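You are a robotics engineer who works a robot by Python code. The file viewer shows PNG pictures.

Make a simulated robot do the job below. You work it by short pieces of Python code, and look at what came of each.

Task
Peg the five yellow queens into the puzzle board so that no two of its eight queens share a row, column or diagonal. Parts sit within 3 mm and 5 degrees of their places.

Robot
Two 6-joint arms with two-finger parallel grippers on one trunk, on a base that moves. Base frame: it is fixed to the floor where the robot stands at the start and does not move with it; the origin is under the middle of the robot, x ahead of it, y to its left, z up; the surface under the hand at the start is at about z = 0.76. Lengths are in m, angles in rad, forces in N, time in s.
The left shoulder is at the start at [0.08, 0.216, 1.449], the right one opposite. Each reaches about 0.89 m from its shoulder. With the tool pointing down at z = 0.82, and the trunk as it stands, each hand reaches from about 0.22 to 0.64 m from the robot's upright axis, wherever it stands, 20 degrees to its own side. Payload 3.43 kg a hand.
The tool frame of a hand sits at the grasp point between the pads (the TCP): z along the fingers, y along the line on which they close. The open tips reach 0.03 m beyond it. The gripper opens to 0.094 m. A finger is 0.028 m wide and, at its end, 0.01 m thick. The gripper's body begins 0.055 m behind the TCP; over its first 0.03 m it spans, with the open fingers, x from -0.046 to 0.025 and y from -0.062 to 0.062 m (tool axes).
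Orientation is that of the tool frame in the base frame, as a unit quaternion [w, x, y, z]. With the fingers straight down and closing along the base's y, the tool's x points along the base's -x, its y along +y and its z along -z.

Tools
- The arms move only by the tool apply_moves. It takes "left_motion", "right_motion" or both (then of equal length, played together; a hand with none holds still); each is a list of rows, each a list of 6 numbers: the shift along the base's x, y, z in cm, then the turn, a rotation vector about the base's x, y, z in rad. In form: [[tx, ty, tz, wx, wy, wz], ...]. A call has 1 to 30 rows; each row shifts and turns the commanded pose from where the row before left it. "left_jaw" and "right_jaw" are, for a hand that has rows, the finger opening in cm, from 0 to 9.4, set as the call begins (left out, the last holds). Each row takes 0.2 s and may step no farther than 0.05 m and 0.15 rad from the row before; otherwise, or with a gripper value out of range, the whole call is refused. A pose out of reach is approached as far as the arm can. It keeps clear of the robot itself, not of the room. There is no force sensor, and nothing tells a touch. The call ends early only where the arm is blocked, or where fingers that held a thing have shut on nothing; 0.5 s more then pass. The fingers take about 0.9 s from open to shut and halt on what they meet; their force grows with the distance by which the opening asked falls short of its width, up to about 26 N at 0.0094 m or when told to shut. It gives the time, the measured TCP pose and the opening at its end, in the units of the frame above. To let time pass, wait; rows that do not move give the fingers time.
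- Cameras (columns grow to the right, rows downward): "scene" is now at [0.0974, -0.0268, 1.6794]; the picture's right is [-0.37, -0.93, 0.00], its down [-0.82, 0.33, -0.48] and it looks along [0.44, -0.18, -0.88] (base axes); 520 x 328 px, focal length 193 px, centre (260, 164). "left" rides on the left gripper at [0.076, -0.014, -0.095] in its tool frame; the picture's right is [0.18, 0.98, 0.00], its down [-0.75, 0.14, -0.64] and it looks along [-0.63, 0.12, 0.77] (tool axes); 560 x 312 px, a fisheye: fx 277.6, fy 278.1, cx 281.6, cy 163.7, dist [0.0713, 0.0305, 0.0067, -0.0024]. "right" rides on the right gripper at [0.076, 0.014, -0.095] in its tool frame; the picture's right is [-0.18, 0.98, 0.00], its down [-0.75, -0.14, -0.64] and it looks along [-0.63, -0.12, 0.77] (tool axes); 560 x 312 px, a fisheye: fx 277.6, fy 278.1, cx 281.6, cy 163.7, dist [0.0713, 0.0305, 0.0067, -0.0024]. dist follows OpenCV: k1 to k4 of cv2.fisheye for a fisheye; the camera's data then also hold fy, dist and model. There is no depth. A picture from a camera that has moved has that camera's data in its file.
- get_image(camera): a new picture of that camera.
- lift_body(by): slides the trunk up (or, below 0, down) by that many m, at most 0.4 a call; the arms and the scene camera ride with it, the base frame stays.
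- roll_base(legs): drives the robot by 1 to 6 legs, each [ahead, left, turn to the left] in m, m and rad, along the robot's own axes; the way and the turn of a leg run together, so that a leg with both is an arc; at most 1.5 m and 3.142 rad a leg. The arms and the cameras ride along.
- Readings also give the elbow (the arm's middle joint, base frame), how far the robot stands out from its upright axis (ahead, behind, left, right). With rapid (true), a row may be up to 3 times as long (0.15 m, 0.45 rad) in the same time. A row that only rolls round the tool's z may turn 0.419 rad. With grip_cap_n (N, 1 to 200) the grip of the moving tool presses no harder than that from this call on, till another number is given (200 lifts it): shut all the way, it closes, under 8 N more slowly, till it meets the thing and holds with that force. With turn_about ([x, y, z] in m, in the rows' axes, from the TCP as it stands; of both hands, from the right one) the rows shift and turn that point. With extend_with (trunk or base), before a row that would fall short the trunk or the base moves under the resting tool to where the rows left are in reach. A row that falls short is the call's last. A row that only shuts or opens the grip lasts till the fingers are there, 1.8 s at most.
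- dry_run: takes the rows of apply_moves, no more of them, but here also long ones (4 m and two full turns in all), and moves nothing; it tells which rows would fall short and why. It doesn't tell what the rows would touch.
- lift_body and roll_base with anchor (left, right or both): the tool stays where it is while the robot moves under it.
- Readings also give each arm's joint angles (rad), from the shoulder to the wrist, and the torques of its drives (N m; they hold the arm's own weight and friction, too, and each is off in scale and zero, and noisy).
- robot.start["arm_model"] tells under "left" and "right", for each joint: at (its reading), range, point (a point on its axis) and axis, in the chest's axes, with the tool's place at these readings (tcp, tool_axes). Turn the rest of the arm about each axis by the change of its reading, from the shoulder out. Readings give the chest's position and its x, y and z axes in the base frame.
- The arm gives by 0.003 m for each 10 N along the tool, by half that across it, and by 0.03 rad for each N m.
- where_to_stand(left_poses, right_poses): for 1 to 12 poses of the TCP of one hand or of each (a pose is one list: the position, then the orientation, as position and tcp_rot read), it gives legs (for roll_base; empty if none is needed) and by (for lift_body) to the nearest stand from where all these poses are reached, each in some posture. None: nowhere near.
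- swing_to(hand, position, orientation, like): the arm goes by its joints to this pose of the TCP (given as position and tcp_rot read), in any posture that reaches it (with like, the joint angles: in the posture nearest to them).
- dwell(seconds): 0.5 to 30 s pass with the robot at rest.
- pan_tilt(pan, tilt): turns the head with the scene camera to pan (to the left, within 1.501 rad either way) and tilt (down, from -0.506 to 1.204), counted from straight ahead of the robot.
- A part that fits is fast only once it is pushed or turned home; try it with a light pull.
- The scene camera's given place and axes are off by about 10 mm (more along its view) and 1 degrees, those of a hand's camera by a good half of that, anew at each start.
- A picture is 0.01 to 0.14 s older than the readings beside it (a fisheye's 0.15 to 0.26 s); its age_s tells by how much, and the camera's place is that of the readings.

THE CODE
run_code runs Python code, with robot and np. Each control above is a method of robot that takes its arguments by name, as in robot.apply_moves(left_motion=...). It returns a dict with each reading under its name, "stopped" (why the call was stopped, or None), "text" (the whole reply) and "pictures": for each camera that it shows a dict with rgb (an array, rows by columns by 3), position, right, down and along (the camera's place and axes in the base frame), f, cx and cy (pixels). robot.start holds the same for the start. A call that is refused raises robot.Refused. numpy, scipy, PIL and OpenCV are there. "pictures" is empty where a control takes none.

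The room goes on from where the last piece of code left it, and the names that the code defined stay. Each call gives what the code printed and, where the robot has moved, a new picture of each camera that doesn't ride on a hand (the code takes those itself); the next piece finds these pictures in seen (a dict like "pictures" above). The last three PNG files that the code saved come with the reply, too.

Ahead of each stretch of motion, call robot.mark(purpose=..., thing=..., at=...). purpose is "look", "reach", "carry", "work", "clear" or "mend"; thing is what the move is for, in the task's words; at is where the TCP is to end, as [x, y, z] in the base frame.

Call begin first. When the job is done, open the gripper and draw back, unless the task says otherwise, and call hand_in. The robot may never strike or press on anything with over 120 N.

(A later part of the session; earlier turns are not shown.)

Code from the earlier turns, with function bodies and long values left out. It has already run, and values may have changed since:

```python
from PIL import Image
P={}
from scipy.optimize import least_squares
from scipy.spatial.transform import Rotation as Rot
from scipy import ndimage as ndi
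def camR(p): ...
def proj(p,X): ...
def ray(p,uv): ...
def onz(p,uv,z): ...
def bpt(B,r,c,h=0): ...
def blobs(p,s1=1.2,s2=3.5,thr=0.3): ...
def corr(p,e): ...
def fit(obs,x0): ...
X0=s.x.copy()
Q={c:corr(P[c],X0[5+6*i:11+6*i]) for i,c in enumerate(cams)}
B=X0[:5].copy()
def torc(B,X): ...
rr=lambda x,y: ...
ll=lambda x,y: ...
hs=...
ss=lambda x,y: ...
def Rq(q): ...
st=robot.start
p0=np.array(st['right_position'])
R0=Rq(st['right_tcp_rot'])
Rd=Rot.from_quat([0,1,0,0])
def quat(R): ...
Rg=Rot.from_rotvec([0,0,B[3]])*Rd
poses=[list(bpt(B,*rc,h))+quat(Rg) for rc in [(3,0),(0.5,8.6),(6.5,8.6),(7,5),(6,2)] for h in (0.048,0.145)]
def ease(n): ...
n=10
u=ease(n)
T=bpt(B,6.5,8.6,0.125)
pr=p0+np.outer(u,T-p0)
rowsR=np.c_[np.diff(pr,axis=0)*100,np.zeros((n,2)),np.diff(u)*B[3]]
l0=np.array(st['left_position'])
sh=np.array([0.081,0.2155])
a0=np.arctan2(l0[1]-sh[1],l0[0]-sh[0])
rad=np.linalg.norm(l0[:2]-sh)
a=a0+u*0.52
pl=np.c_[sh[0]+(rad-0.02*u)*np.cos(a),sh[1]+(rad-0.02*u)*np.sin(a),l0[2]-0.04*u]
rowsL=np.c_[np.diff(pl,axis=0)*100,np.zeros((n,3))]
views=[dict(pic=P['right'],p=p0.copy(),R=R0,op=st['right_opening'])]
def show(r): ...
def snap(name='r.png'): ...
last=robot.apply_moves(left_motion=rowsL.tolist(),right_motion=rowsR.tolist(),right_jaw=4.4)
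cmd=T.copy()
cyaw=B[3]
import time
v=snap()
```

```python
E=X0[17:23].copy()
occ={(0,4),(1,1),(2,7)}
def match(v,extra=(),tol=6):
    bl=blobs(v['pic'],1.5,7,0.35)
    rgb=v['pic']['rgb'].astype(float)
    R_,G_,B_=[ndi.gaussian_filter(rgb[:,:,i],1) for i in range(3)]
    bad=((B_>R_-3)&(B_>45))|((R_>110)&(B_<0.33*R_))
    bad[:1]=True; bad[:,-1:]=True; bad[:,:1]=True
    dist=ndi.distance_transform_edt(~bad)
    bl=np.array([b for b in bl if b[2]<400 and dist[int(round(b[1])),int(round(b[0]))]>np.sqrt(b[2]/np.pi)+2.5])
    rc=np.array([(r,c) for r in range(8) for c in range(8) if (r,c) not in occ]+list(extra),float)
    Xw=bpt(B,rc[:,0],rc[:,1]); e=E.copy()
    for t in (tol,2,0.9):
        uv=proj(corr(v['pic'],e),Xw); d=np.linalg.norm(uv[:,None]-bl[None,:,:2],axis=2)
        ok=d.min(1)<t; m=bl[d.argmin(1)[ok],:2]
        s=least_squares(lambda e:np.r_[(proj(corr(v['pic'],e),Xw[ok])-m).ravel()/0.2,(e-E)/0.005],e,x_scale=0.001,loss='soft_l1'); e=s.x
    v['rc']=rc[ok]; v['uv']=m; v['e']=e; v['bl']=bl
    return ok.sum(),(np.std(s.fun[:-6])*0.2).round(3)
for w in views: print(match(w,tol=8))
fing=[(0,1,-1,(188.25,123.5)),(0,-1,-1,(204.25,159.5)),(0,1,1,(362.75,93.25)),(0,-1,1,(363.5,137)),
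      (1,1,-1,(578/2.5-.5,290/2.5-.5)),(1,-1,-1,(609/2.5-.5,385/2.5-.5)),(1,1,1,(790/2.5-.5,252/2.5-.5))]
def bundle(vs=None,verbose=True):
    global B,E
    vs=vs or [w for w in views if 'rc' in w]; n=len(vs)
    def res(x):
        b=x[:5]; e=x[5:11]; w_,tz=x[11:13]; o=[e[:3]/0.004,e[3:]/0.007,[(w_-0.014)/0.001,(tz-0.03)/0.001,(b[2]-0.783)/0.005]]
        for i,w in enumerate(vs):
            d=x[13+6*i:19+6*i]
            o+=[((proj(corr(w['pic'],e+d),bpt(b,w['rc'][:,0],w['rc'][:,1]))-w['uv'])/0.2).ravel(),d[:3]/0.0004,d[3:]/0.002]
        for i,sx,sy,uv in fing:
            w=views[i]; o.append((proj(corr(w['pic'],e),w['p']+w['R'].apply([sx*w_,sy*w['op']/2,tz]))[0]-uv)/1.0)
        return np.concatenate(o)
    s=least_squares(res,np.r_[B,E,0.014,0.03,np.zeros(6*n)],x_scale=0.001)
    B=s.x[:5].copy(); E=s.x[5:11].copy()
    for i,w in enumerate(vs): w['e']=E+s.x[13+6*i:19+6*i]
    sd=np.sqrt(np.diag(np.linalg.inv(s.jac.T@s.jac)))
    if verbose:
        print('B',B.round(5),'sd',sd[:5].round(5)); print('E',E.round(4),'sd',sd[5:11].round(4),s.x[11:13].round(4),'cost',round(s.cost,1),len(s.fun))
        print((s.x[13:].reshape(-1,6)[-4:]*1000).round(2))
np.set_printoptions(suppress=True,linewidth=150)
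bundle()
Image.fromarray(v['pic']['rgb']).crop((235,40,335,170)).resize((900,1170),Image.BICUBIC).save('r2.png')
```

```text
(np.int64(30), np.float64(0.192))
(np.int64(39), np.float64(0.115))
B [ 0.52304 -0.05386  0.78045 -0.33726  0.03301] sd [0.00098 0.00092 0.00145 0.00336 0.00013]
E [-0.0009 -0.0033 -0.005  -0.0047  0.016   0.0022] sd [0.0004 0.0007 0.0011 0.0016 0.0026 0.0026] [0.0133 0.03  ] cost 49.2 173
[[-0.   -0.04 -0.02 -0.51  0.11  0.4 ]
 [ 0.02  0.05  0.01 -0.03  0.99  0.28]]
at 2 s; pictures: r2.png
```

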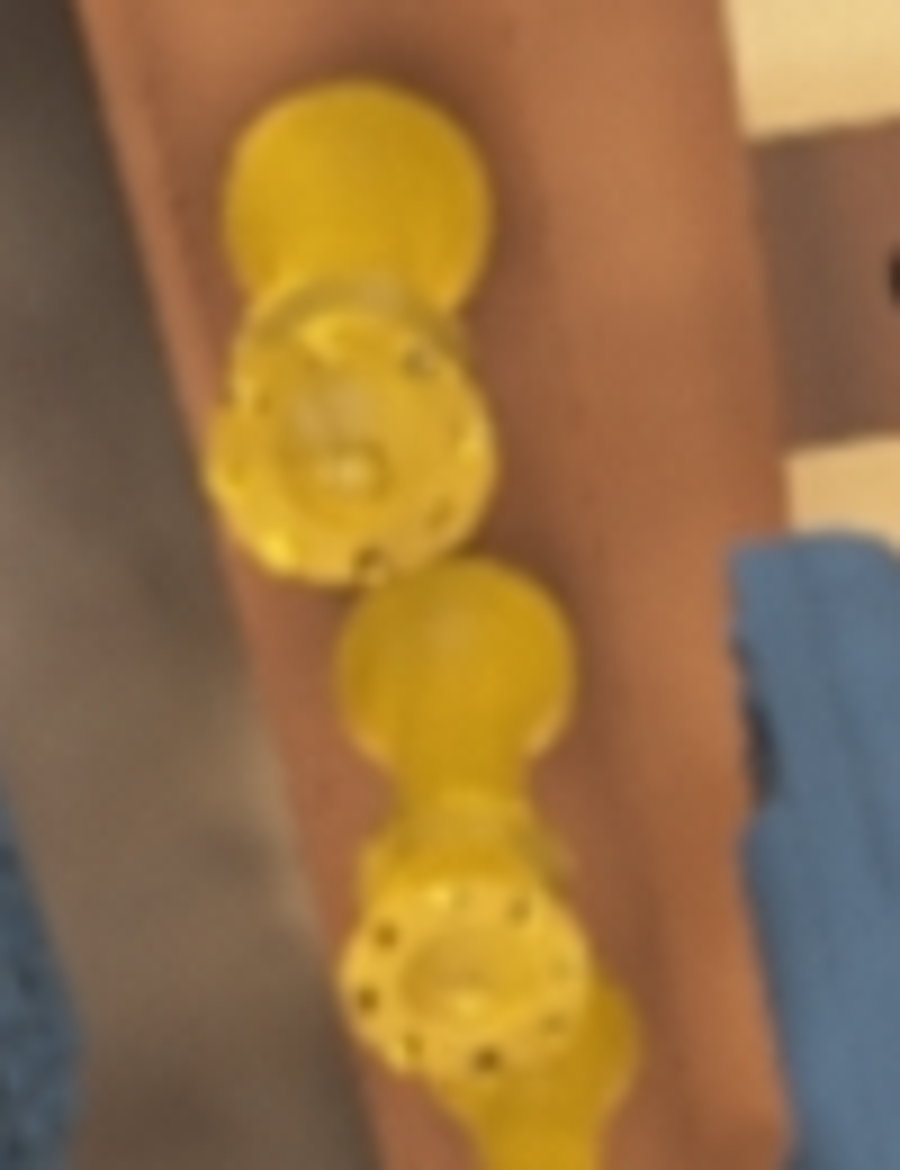

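```python
def yel(pic):
    a=pic['rgb'].astype(float); return (a[:,:,1]-1.3*a[:,:,2])
def circ(v,C,rad=0.0125,arc=(-110,110),draw=None):
    """fit a level circle (height of C) to the yellow outline; arc about the direction to the camera"""
    q=corr(v['pic'],v['e']); C=np.array(C,float); rgb=v['pic']['rgb'].astype(float); Y=yel(v['pic'])
    for it in range(4):
        a0=np.arctan2(*(q['position']-C)[1::-1]); pts=[]
        for a in a0+np.radians(np.arange(arc[0],arc[1]+1,5)):
            rs=np.linspace(rad-0.0035,rad+0.0035,57); X=C+np.outer(rs,[np.cos(a),np.sin(a),0]); uv=proj(q,X)
            f=ndi.map_coordinates(Y,[uv[:,1],uv[:,0]],order=1); hi,lo=f[:10].mean(),f[-10:].mean()
            if hi-lo<30: continue
            k=np.argmax(f<(hi+lo)/2)
            if k==0: continue
            t=(f[k-1]-(hi+lo)/2)/(f[k-1]-f[k]); pts.append(X[k-1]*(1-t)+X[k]*t)
        pts=np.array(pts)
        s=least_squares(lambda x:(np.linalg.norm(pts[:,:2]-x[:2],axis=1)-x[2])/0.0002,[C[0],C[1],rad],loss='soft_l1',x_scale=0.001)
        C[:2]=s.x[:2]; rad=s.x[2]
    return C,rad,np.std(s.fun)*0.2
for vi,r in [(1,6.5),(1,5),(0,5),(0,3.5)]:
  for h in (0.001,0.003):
    C,rad,sd=circ(views[vi],bpt(B,r,8.6,h)); print(vi,r,h,torc(B,C).round(3),round(rad,4),round(sd,2))
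for vi,r in [(0,5),(0,3.5)]:
  for h in (0.052,0.056):
    C,rad,sd=circ(views[vi],bpt(B,r,8.6,h),0.0105,(90,270)); print('crown',vi,r,h,torc(B,C).round(3),round(rad,4),round(sd,2))
q=corr(v['pic'],v['e'])
z9=lambda x,y:(235+x/9-.5,40+y/9-.5)
for nm,uv in [('crown c',z9(352,447)),('ball',z9(350,470)),('collar c',z9(352,385))]:
    e=[np.linalg.norm(proj(q,bpt(B,6.5,8.6,h))[0]-uv) for h in hs]; print(nm,hs[np.argmin(e)],min(e))
print('collar',np.linalg.norm(np.diff(onz(q,[z9(232,385),z9(470,385)],B[2]+0.043),axis=0)),'crown',np.linalg.norm(np.diff(onz(q,[z9(208,455),z9(497,450)],B[2]+0.055),axis=0)))
```

```text
1 6.5 0.001 [[6.49  8.605]] 0.012 0.1
1 6.5 0.003 [[6.511 8.6  ]] 0.0119 0.1
1 5 0.001 [[4.981 8.601]] 0.0119 0.19
1 5 0.003 [[5.016 8.596]] 0.0118 0.19
0 5 0.001 [[4.998 8.582]] 0.0119 0.08
0 5 0.003 [[5.005 8.609]] 0.0118 0.08
0 3.5 0.001 [[3.491 8.586]] 0.0119 0.12
0 3.5 0.003 [[3.508 8.612]] 0.0118 0.12
crown 0 5 0.052 [[4.987 8.553]] 0.0106 0.14
crown 0 5 0.056 [[5.004 8.616]] 0.0104 0.14
crown 0 3.5 0.052 [[3.471 8.565]] 0.0108 0.15
crown 0 3.5 0.056 [[3.504 8.638]] 0.011 0.11
crown c 0.05350000000000002 0.2325978081079884
ball 0.05750000000000002 0.08975215021079991
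collar c 0.04200000000000001 0.029849281718895965
collar 0.018542634543084833 crown 0.02137234041971417
at 2 s; pictures: none, as the robot has not moved
```

```python
def rows_for(pts,yaw=None):
    pts=np.array(pts); n=len(pts)-1
    dy=np.diff(ease(n))*((yaw-cyaw) if yaw is not None else 0)
    return np.c_[np.diff(pts,axis=0)*100,np.zeros((n,2)),dy]
def play(pts,yaw=None,**kw):
    global cmd,cyaw,last
    last=robot.apply_moves(right_motion=rows_for(pts,yaw).tolist(),**kw)
    cmd=np.array(pts[-1],float)
    if yaw is not None: cyaw=yaw
    show(last); print('cmd',cmd.round(4),'err mm',((np.array(last['right_position'])-cmd)*1000).round(1))
    return last
def line(T,n,yaw=None,**kw): return play(cmd+np.outer(ease(n),np.array(T)-cmd),yaw,**kw)
HG=0.056
line(bpt(B,6.5,8.6,HG),6,yaw=B[3])
v=snap(); print(match(v)); bundle()
print('queen in tool',v['R'].inv().apply(bpt(B,6.5,8.6,0.054)-v['p']).round(4))
```

```text
{'stopped': None, 'clock': 4.1, 'right_position': [0.3746, -0.1794, 0.8359], 'right_tcp_rot': [0.0, 0.168, 0.986, -0.002], 'right_opening': 0.0445, 'right_joint torques': [-0.44, 5.44, -0.1, 7.2, -0.02, 0.01, 0.09], 'chest position': [0.0012, 0.0, 1.4483]}
cmd [ 0.3739 -0.18    0.8365] err mm [ 0.7  0.6 -0.6]
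(np.int64(29), np.float64(0.122))
B [ 0.52371 -0.0519   0.77778 -0.33433  0.03331] sd [0.00082 0.00075 0.00128 0.00314 0.0001 ]
E [-0.0011 -0.0032 -0.0055 -0.0041  0.0177  0.    ] sd [0.0004 0.0007 0.0011 0.0013 0.0023 0.0024] [0.0134 0.0299] cost 70.6 237
[[-0.37 -0.07  0.07 -1.11 -0.57 -0.15]
 [ 0.22 -1.    0.09  0.58  0.96 -0.31]
 [ 0.13  0.99 -0.27  0.38  0.76  0.6 ]]
queen in tool [ 0.0009 -0.0005  0.0041]
at 4 s; pictures: scene, r.png
```

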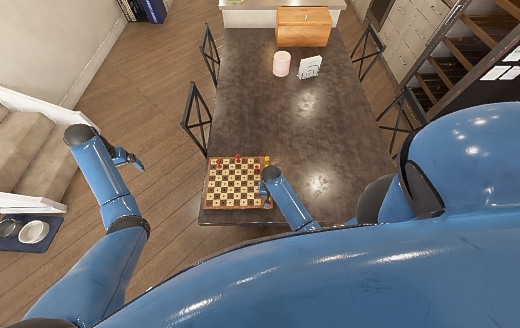

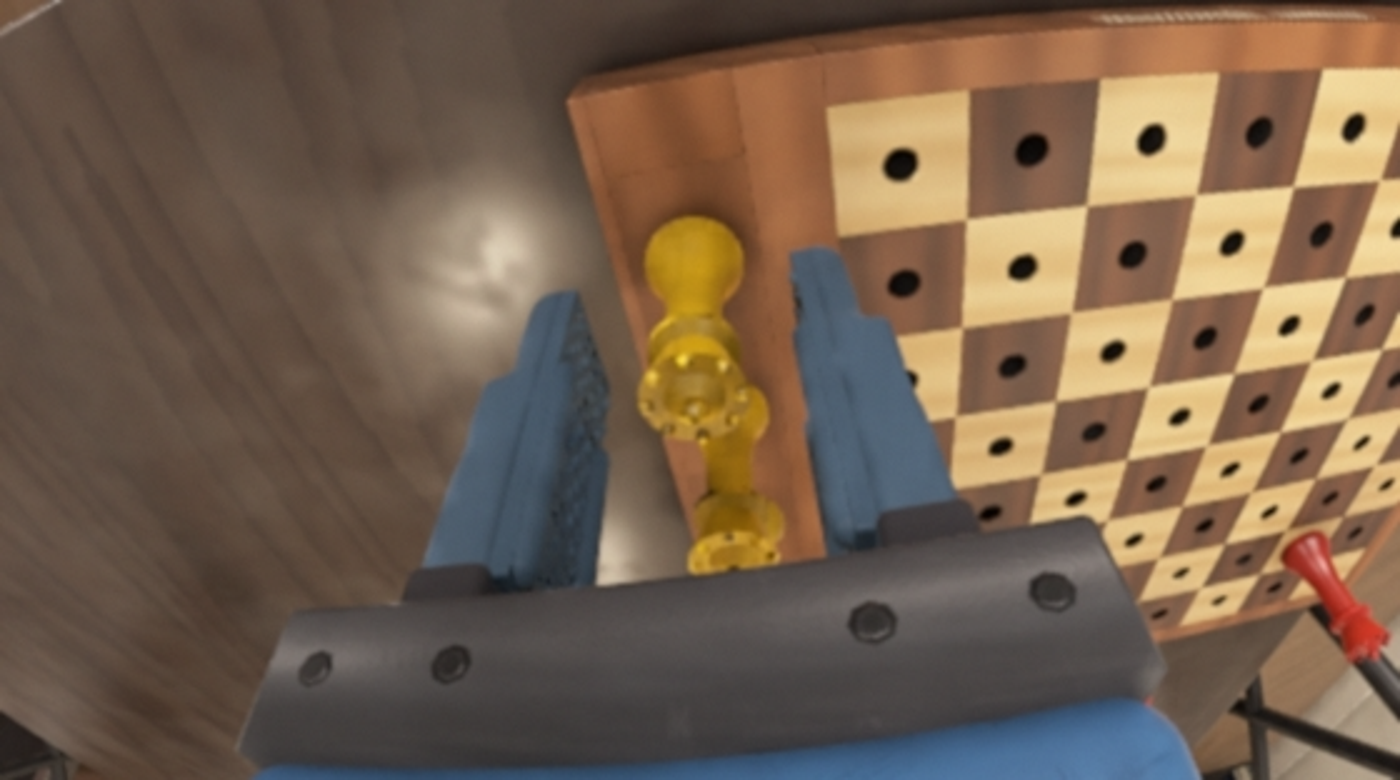

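```python
def intool(v,X):
    q=corr(v['pic'],v['e']); n=corr(v['pic'],E)
    Xn=n['position']+((np.array(X)-q['position'])@camR(q).T)@camR(n)
    return v['R'].inv().apply(Xn-v['p'])
print('head',intool(v,bpt(B,6.5,8.6,0.054)).round(4),'foot',intool(v,bpt(B,6.5,8.6,0)).round(4))
C,rad,sd=circ(v,bpt(B,6.5,8.6,0.002)); print(torc(B,C),rad,sd)
for w in views: print(w['R'].inv().apply(w['pic']['position']-w['p']).round(4), w['R'].inv().apply(camR(w['pic'])).round(4).ravel())
r=robot.get_image(camera='right'); print(r['text'])
```

```text
head [ 0.0015 -0.0006  0.0049] foot [ 0.0015 -0.0005  0.0589]
[[6.49957964 8.59474377]] 0.012138033731008215 0.10546542662209196
[ 0.075   0.0144 -0.0951] [-0.1868  0.9824 -0.0024 -0.7537 -0.1448 -0.6411 -0.6302 -0.118   0.7674]
[ 0.0752  0.0153 -0.0948] [-0.1836  0.983  -0.0015 -0.7533 -0.1416 -0.6423 -0.6317 -0.1167  0.7664]
[ 0.0762  0.0144 -0.0957] [-0.185   0.9826 -0.0013 -0.7541 -0.1429 -0.6411 -0.6301 -0.1176  0.7675]
taken
at 4 s; pictures: none, as the robot has not moved
```

```python
play([cmd,cmd],right_jaw=0)
v=snap(); print(match(v))
print('foot',intool(v,bpt(B,6.5,8.6,0)).round(4))
C,rad,sd=circ(v,bpt(B,6.5,8.6,0.002),arc=(-70,70)); print(torc(B,C),rad,sd)
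Image.fromarray(v['pic']['rgb']).crop((220,70,340,200)).resize((960,1040),Image.BICUBIC).save('r2.png')
```

```text
{'stopped': None, 'clock': 5.0, 'right_position': [0.3748, -0.1793, 0.8361], 'right_tcp_rot': [-0.001, 0.168, 0.986, -0.003], 'right_opening': 0.0194, 'right_joint torques': [-0.19, 5.98, -0.09, 6.89, 0.0, -0.06, 0.06], 'chest position': [0.0011, 0.0, 1.4483]}
cmd [ 0.3739 -0.18    0.8365] err mm [ 0.9  0.7 -0.4]
(np.int64(31), np.float64(0.126))
foot [ 0.0007 -0.0005  0.0564]
[[6.51532895 8.59283025]] 0.01161569117498439 0.07019831832500044
at 5 s; pictures: scene, r.png, r2.png
```

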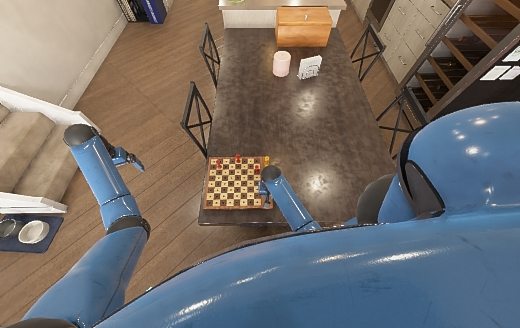

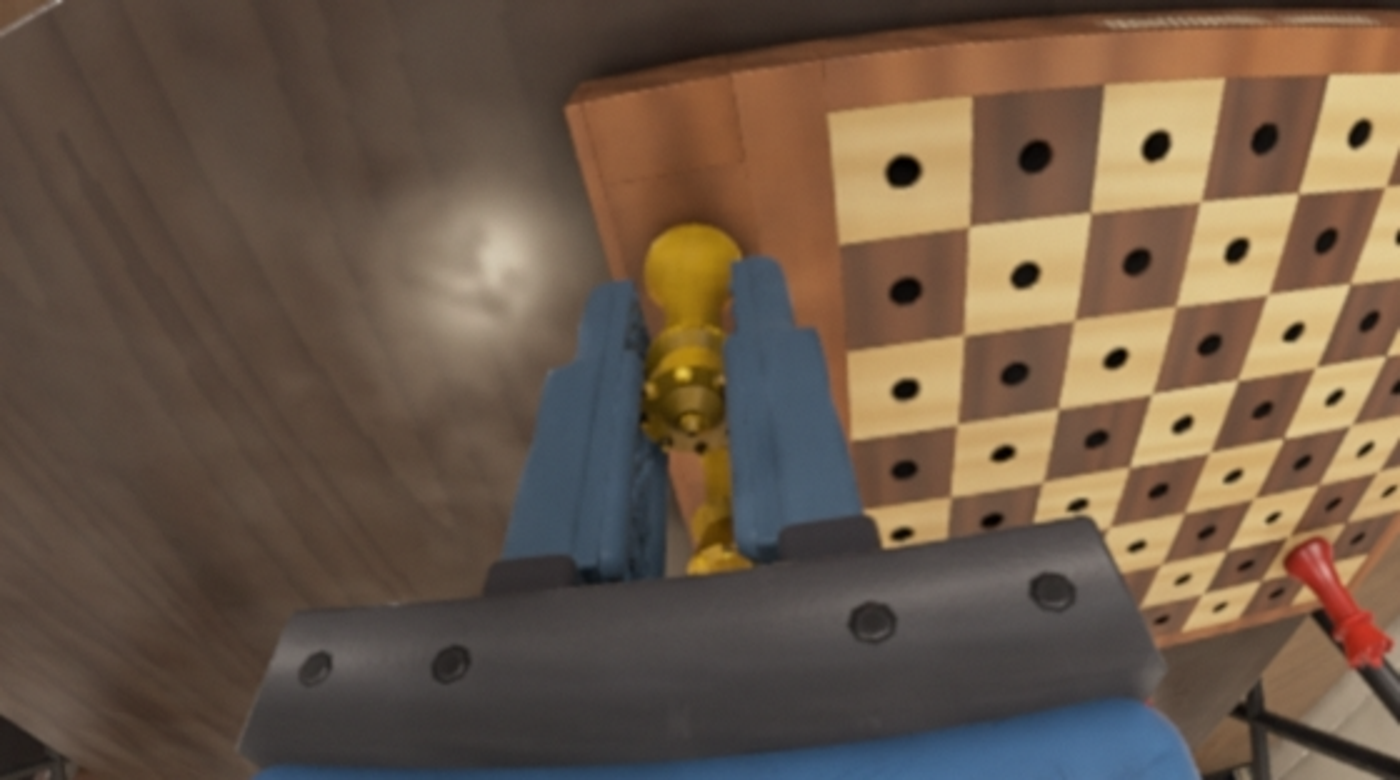

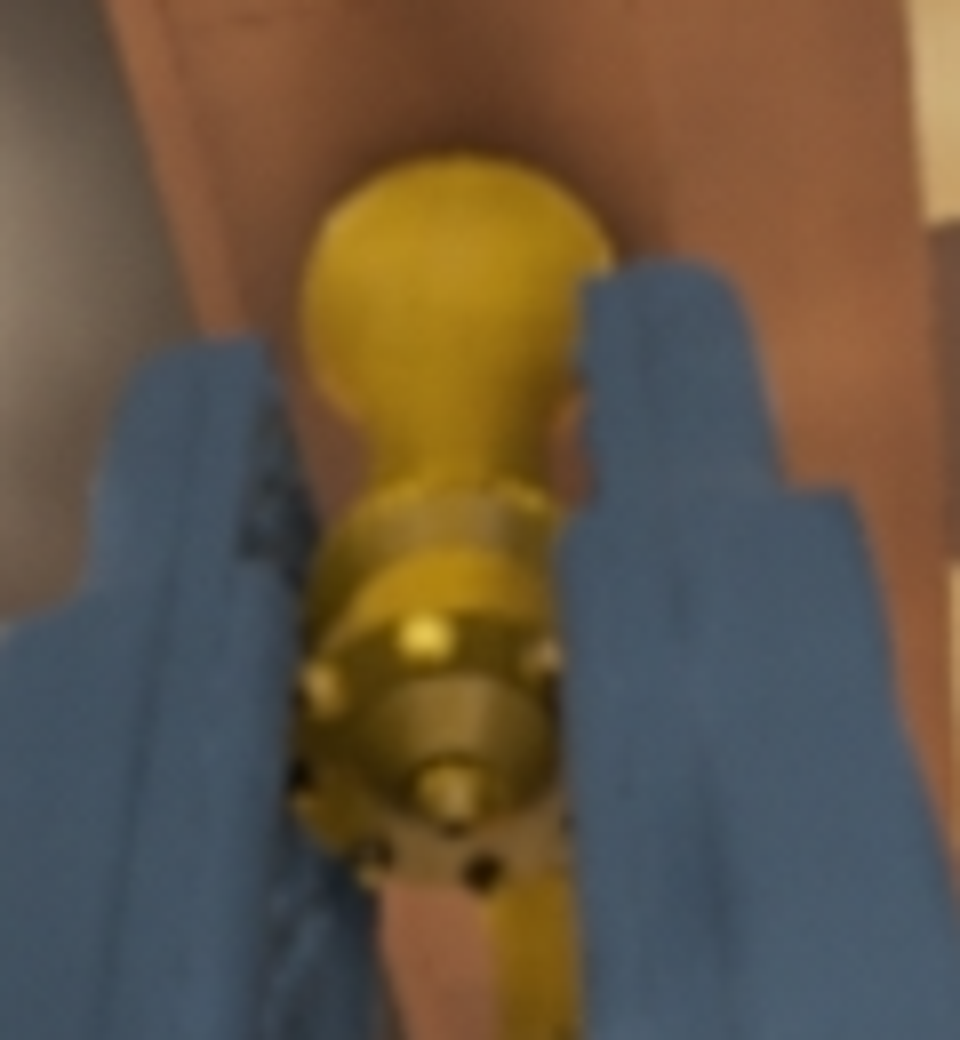

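```python
views[2].pop('rc'); views[3].pop('rc')
CT=np.mean([w['R'].inv().apply(w['pic']['position']-w['p']) for w in views]+[[0.076,0.014,-0.095]]*4,axis=0)
CR=Rot.from_matrix(np.mean([w['R'].inv().apply(camR(w['pic'])) for w in views],axis=0).T)
def fuse(w):
    pic=dict(w['pic']); R2=Rot.from_matrix(camR(pic).T)*CR.inv(); R=Rot.concatenate([w['R'],R2]).mean()
    p=(w['p']+pic['position']-R.apply(CT))/2
    pic['position']=p+R.apply(CT); pic['right'],pic['down'],pic['along']=(R*CR).as_matrix().T
    w.update(pic=pic,p=p,R=R)
for w in views: fuse(w)
_snap=snap
def snap(name='r.png'):
    time.sleep(0.45); w=_snap(name); fuse(w); w['cmd']=cmd.copy()
    Image.fromarray(w['pic']['rgb']).crop((220,50,340,200)).resize((840,1050),Image.BICUBIC).save('r2.png')
    return w
v=snap(); print(match(v))
k=len(views)-1
bundle()
print('foot',intool(v,bpt(B,6.5,8.6,0)).round(4),'head',intool(v,bpt(B,6.5,8.6,0.054)).round(4))
n_=corr(v['pic'],E)
print((proj(n_,v['p']+v['R'].apply([[0.0134,-0.0097,0.03],[0.0134,0.0097,0.03]]))+.5-[220,50])*7)
vg=v
```

```text
(np.int64(31), np.float64(0.127))
B [ 0.52353 -0.05381  0.78034 -0.338    0.03299] sd [0.00081 0.00074 0.00127 0.00314 0.0001 ]
E [-0.0002 -0.0028 -0.0043 -0.0041  0.0154  0.0028] sd [0.0004 0.0007 0.0011 0.0013 0.0023 0.0024] [0.0133 0.03  ] cost 60.5 241
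[[-0.09 -0.07 -0.02 -0.63 -0.42  0.85]
 [ 0.36 -0.14  0.04 -0.65  1.56 -0.55]
 [-0.25  0.19 -0.06  0.96  0.22  0.32]]
foot [-0.0001 -0.      0.0561] head [ 0.     -0.0003  0.0021]
[[240.95263899 427.14569416]
 [499.53786196 383.14779189]]
at 5 s; pictures: r.png, r2.png
```

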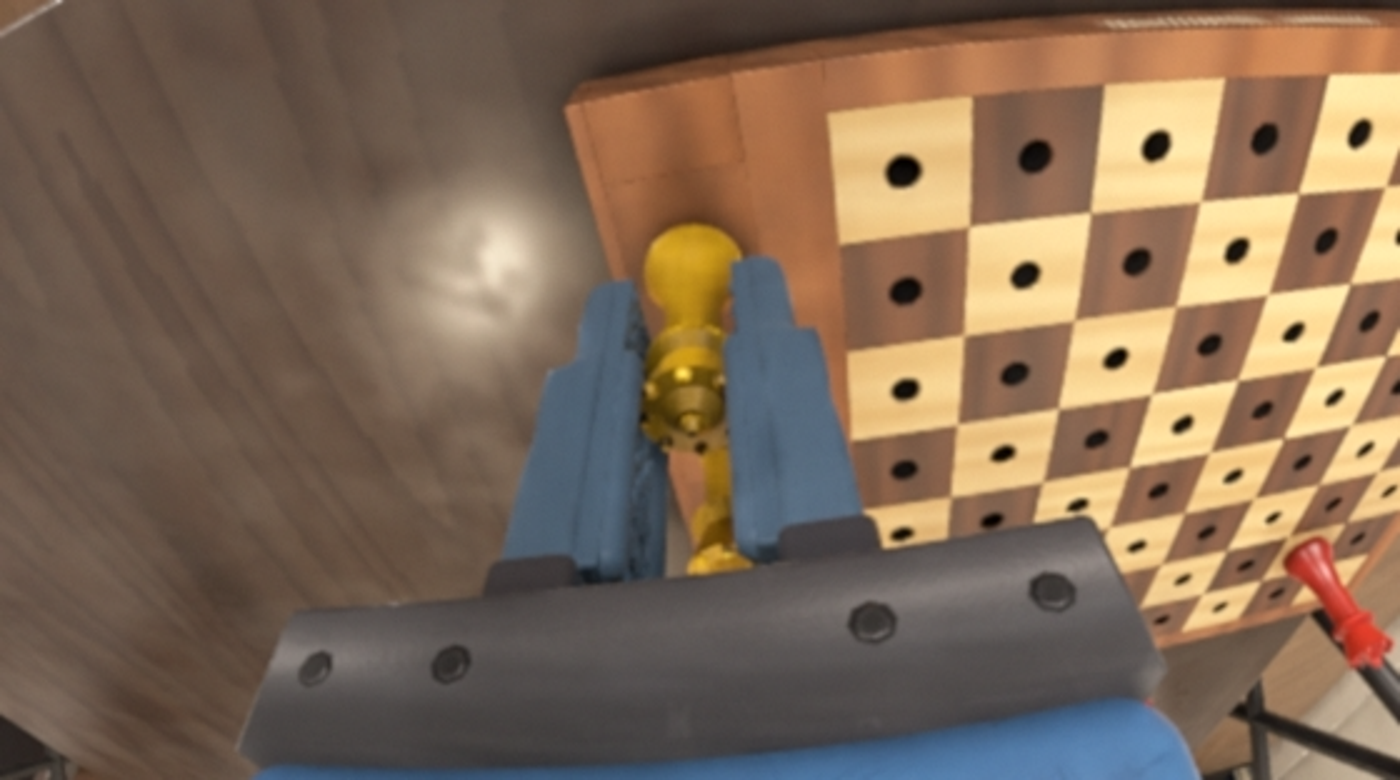

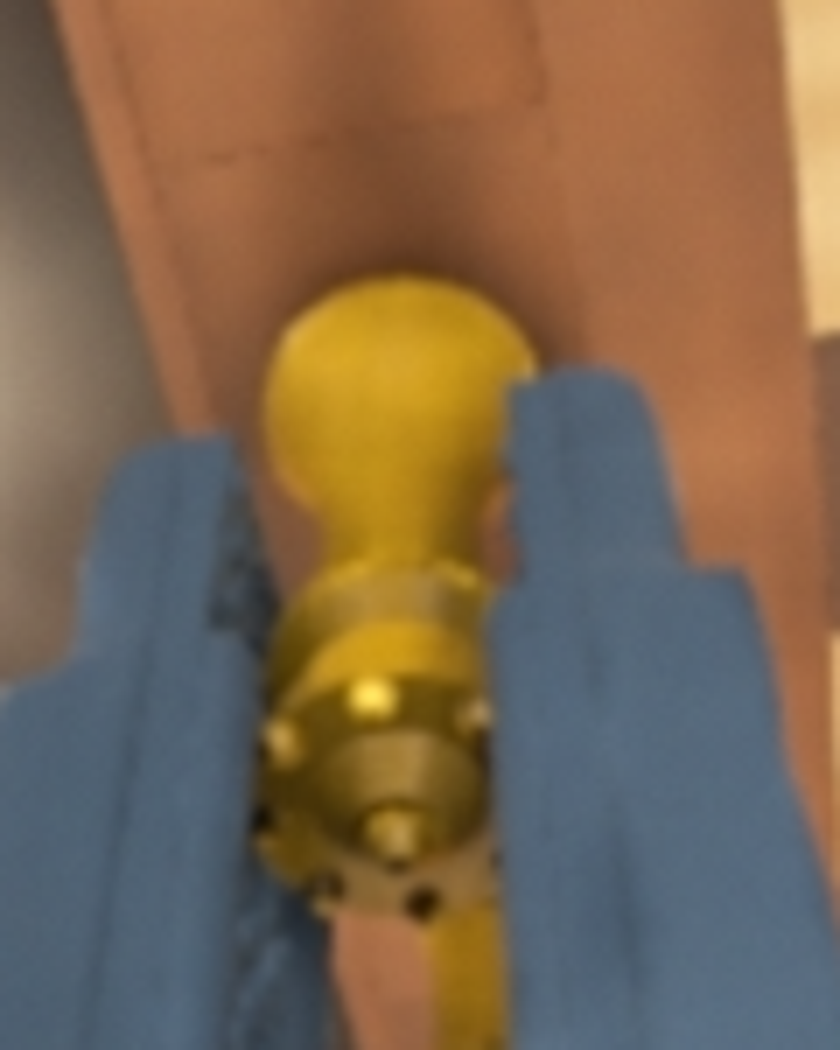

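```python
robot.mark(purpose='carry',thing='first yellow queen',at=bpt(B,7,5,HG).tolist())
cg=cmd.copy()
line(cmd+[0,0,0.036],5)
v=snap(); print(match(v))
print('rail hole',intool(v,bpt(B,6.5,8.6,0)).round(4))
def shift(va,vb,box):
    x0,y0,x1,y1=box
    a=yel(va['pic']); b=yel(vb['pic']); yy,xx=np.mgrid[y0:y1,x0:x1]
    a=ndi.gaussian_filter(a,0.8); b=ndi.gaussian_filter(b,0.8)
    f=lambda x:(ndi.map_coordinates(b,[yy+x[1],xx+x[0]],order=3)-x[2]*a[y0:y1,x0:x1]-x[3]).ravel()
    return least_squares(f,[0.01,0.01,1,0]).x[:2].round(2)
print('foot shift px',shift(vg,v,(254,85,292,115)),'crown',shift(vg,v,(262,140,288,175)))
```

```text
{'stopped': None, 'clock': 6.4, 'right_position': [0.3718, -0.1794, 0.8714], 'right_tcp_rot': [-0.001, 0.168, 0.986, -0.003], 'right_opening': 0.0194, 'right_joint torques': [0.06, 5.53, -0.06, 7.42, -0.03, -0.14, 0.02], 'chest position': [0.0012, -0.0001, 1.4483]}
cmd [ 0.3739 -0.18    0.8725] err mm [-2.1  0.6 -1.1]
(np.int64(39), np.float64(0.16))
rail hole [-0.001   0.0009  0.0898]
foot shift px [0.49 0.51] crown [ 0.09 -0.35]
at 6 s; pictures: scene, r.png, r2.png
```

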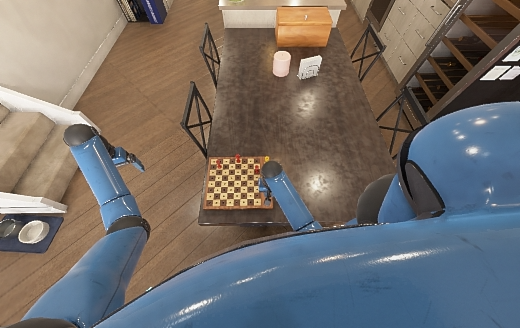

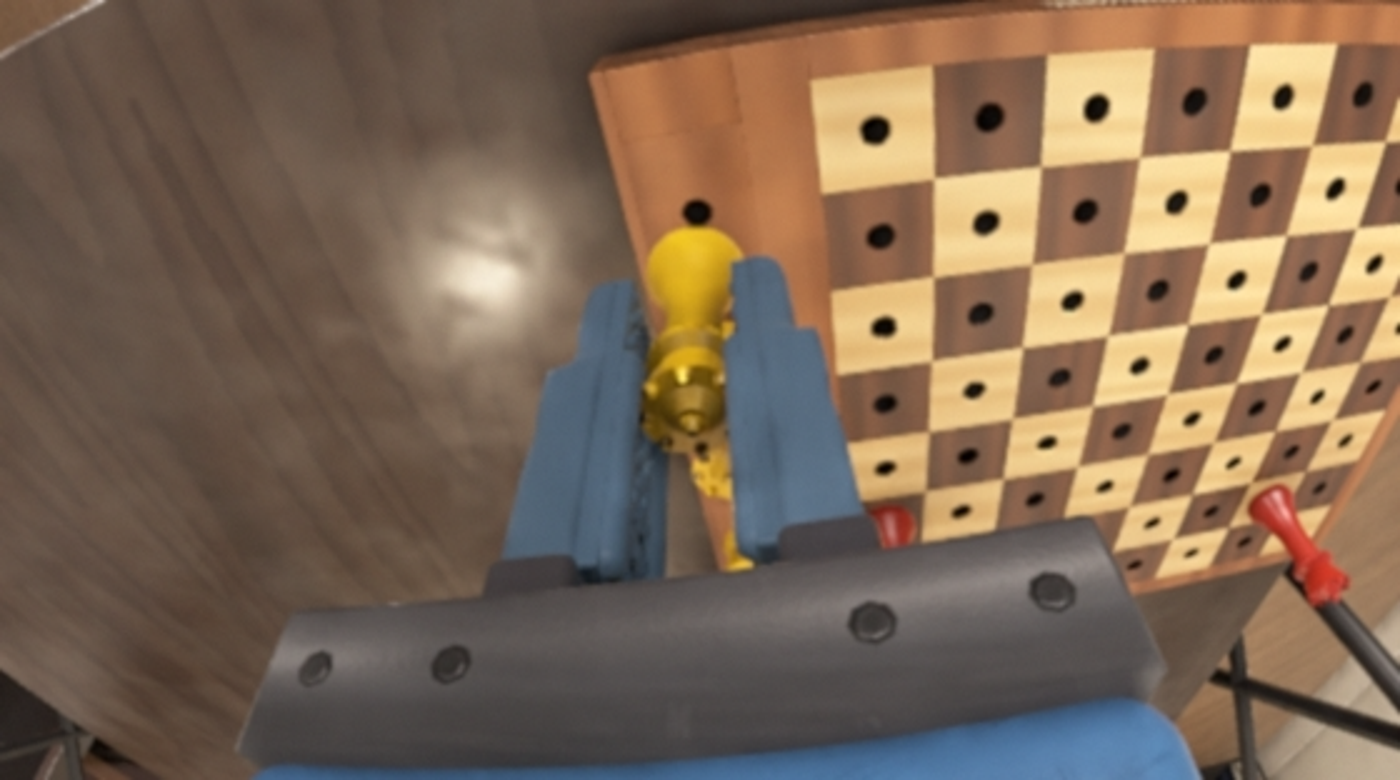

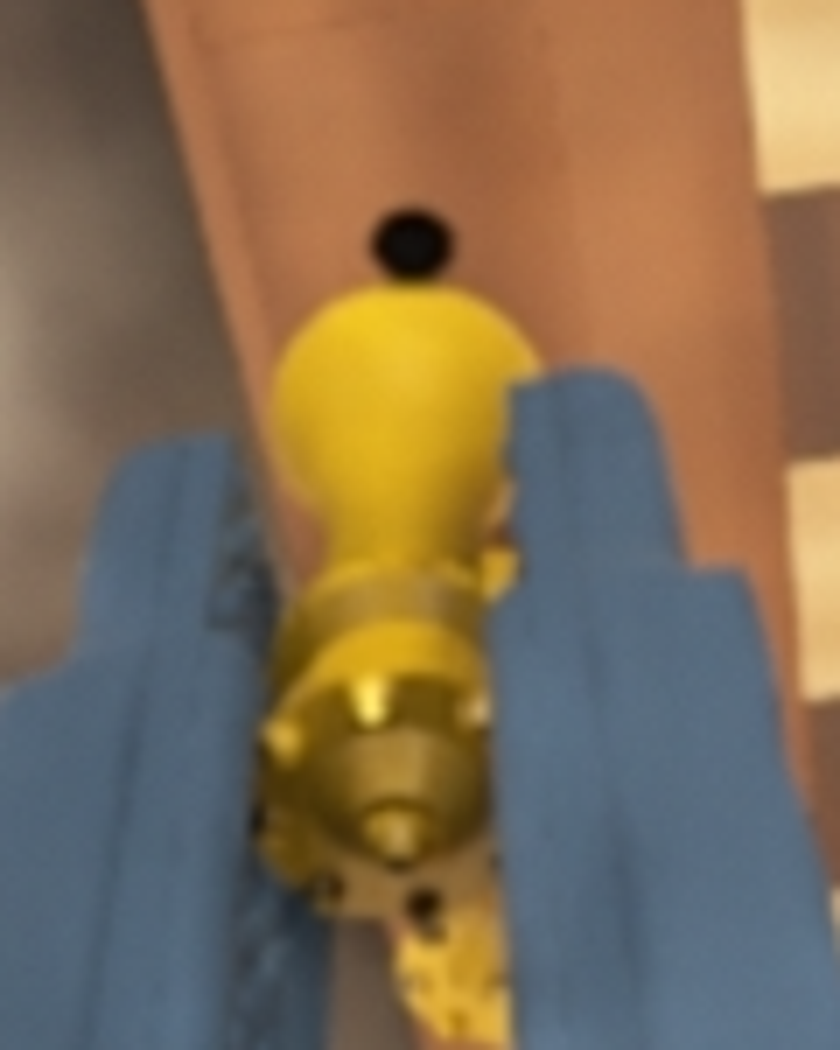

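```python
T=bpt(B,7,5,HG+0.022)
u=ease(8); pts=cmd+np.outer(u,T-cmd); pts[:,2]=cmd[2]+(T[2]-cmd[2])*np.linspace(0,1,9)**2
play(pts)
v=snap(); print(match(v)); bundle()
def foot(v,zf,show_=False):
    """centre of the held queen's foot rim in the tool frame, at tool z = zf"""
    n=corr(v['pic'],E); a_=v['pic']['rgb'].astype(float); Y=yel(v['pic']); C=np.array([0,0,zf]); rad=0.012
    fg=ndi.binary_dilation(ndi.gaussian_filter(a_[:,:,2]-a_[:,:,0],0.7)>0,iterations=2).astype(float)
    for it in range(5):
        pts=[]
        for a in np.radians(np.arange(-105,106,4)):
            rs=np.linspace(rad-0.003,rad+0.003,49); X=C+np.outer(rs,[np.cos(a),np.sin(a),0]); uv=proj(n,v['p']+v['R'].apply(X))
            if ndi.map_coordinates(fg,[uv[:,1],uv[:,0]],order=1).max()>0.3: continue
            f=ndi.map_coordinates(Y,[uv[:,1],uv[:,0]],order=1); hi,lo=f[:8].mean(),f[-8:].mean()
            if hi-lo<30: continue
            k=np.argmax(f<(hi+lo)/2)
            if k==0: continue
            t=(f[k-1]-(hi+lo)/2)/(f[k-1]-f[k]); pts.append(X[k-1]*(1-t)+X[k]*t)
        pts=np.array(pts)
        s=least_squares(lambda x:np.r_[(np.linalg.norm(pts[:,:2]-x[:2],axis=1)-x[2])/0.0002,(x[2]-0.012)/0.0001],[C[0],C[1],rad],loss='soft_l1',x_scale=0.001)
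        C[:2]=s.x[:2]; rad=s.x[2]
    print(' foot mm',(C*1000).round(2),'rad',round(rad*1000,2),'n',len(pts),'sd',round(np.std(s.fun)*0.2,2))
    return C
foot(vg,0.0541); foot(views[-2],0.0541); F=foot(v,0.0541)
print('hole',(intool(v,bpt(B,7,5,0))*1000).round(2),'axis at foot',(intool(v,bpt(B,7,5,0.024))*1000).round(2))
pl_=robot.get_image(camera='left')['pictures']['left']
Image.fromarray(pl_['rgb']).resize((1400,780),Image.BICUBIC).save('l.png')
```

```text
{'stopped': None, 'clock': 8.5, 'right_position': [0.3982, -0.0619, 0.858], 'right_tcp_rot': [0.001, 0.168, 0.986, 0.002], 'right_opening': 0.0194, 'right_joint torques': [0.24, 8.39, -0.11, 7.35, 0.06, -0.02, 0.01], 'chest position': [0.0014, 0.0, 1.4483]}
cmd [ 0.3982 -0.0622  0.8583] err mm [ 0.   0.3 -0.3]
(np.int64(25), np.float64(0.129))
B [ 0.52398 -0.05386  0.78044 -0.34086  0.03302] sd [0.00062 0.00053 0.0012  0.00228 0.00007]
E [ 0.     -0.0028 -0.0044 -0.0039  0.0137  0.0047] sd [0.0003 0.0007 0.0011 0.001  0.0017 0.0019] [0.0133 0.03  ] cost 103.1 381
[[ 0.51 -0.17 -0.14 -0.78  1.71 -0.07]
 [-0.07  0.14 -0.25  0.85  0.29  0.73]
 [ 0.06  0.18  1.1  -0.35 -0.16  0.5 ]
 [-0.23 -0.05 -0.54  0.58 -0.28 -1.26]]
 foot mm [-0.04  0.16 54.1 ] rad 11.95 n 45 sd 0.16
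 foot mm [-0.55  0.42 54.1 ] rad 11.91 n 44 sd 0.11
 foot mm [-0.51  0.35 54.1 ] rad 11.8 n 45 sd 0.24
hole [-0.88 -0.48 77.82] axis at foot [-0.88 -0.48 53.82]
at 8 s; pictures: scene, r.png, r2.png, l.png
```

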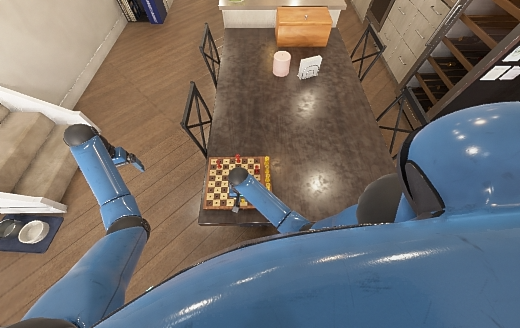

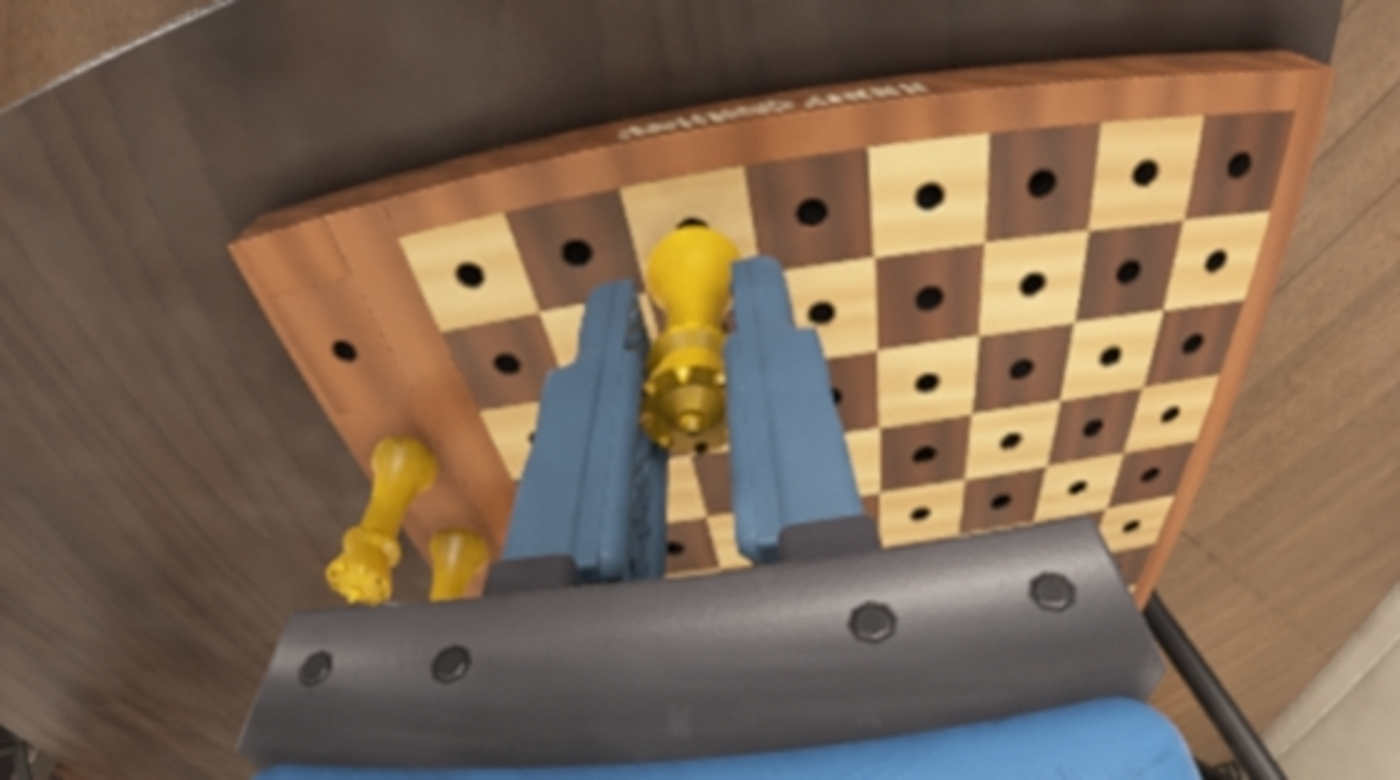

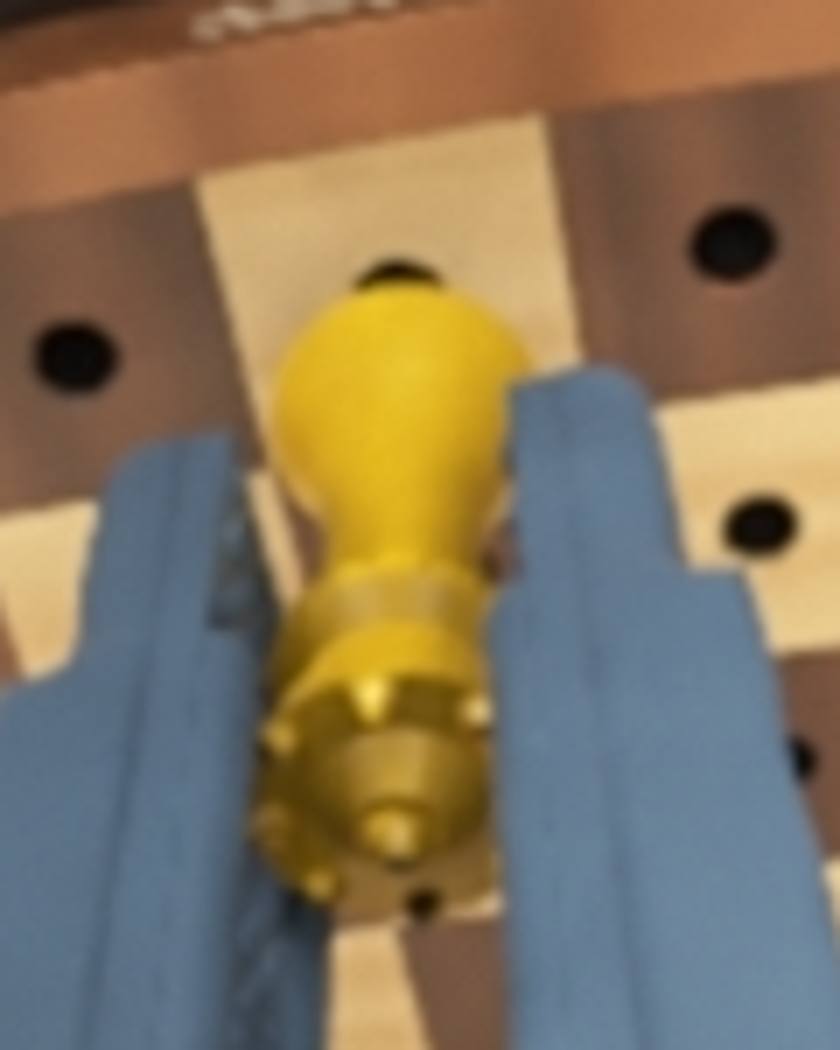

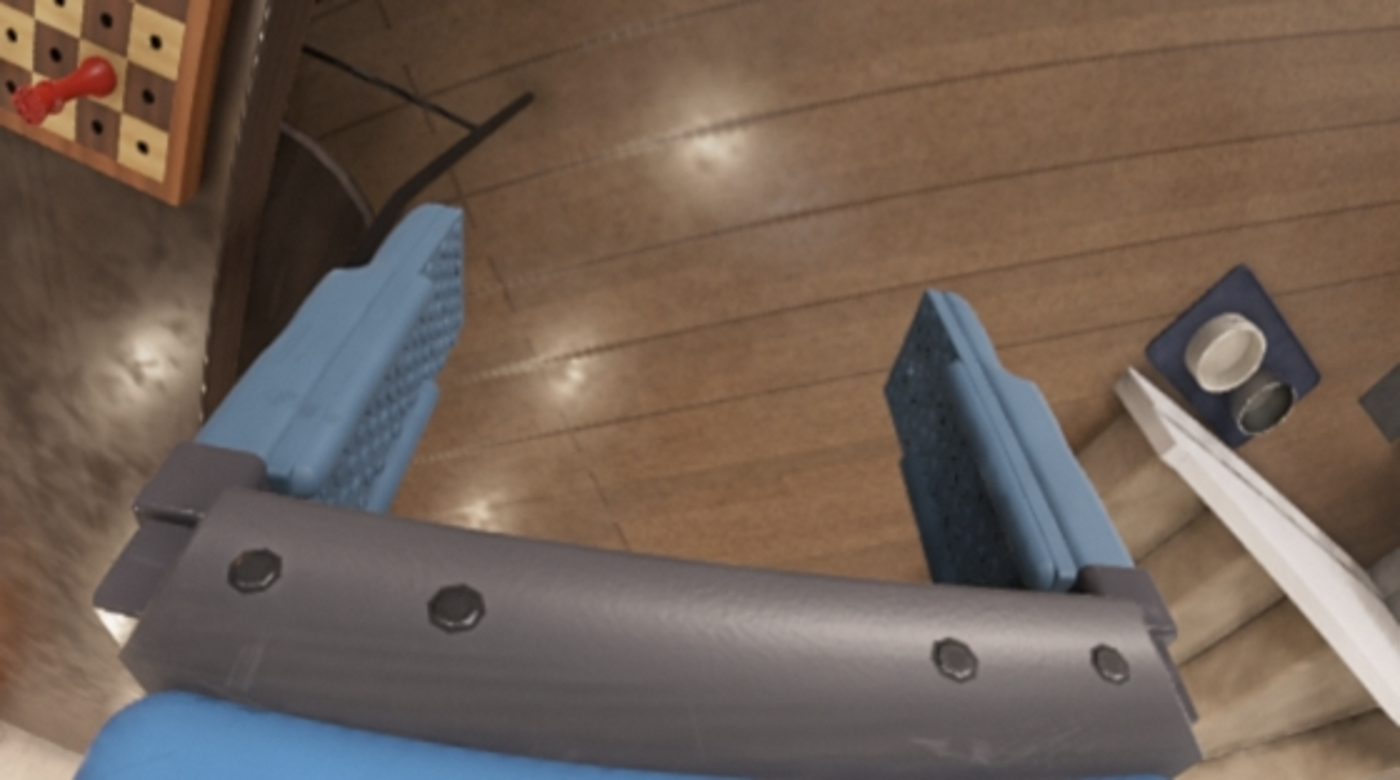

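```python
def offs(v,rc,zf):
    F=foot(v,zf); tip=F.copy(); tip[:2]*=1.2
    H=intool(v,bpt(B,*rc,0)); d=H-tip; gap=H[2]-zf-0.002; d[2]=0
    print(' hole-tip (tool mm)',(d*1000).round(2),'gap mm',round(gap*1000,2))
    dw=v['R'].apply(d); dw[2]=0
    return dw,gap
dw,gap=offs(v,(7,5),0.0541)
line(cmd+dw+[0,0,0.015-gap],2)
v=snap(); print(match(v,extra=[(6.5,8.6)])); dw,gap=offs(v,(7,5),0.0541)
```

```text
foot mm [-0.51  0.35 54.1 ] rad 11.8 n 45 sd 0.24
 hole-tip (tool mm) [-0.27 -0.9   0.  ] gap mm 21.72
{'stopped': None, 'clock': 9.2, 'right_position': [0.3986, -0.0625, 0.8507], 'right_tcp_rot': [0.001, 0.168, 0.986, 0.002], 'right_opening': 0.0194, 'right_joint torques': [-0.6, 9.24, -0.14, 6.88, -0.06, -0.01, 0.11], 'chest position': [0.0012, -0.0001, 1.4483]}
cmd [ 0.3981 -0.0631  0.8516] err mm [ 0.5  0.6 -0.9]
(np.int64(25), np.float64(0.13))
 foot mm [-0.58  0.33 54.1 ] rad 11.82 n 45 sd 0.2
 hole-tip (tool mm) [-0.62 -0.02  0.  ] gap mm 17.65
at 9 s; pictures: scene, r.png, r2.png
```

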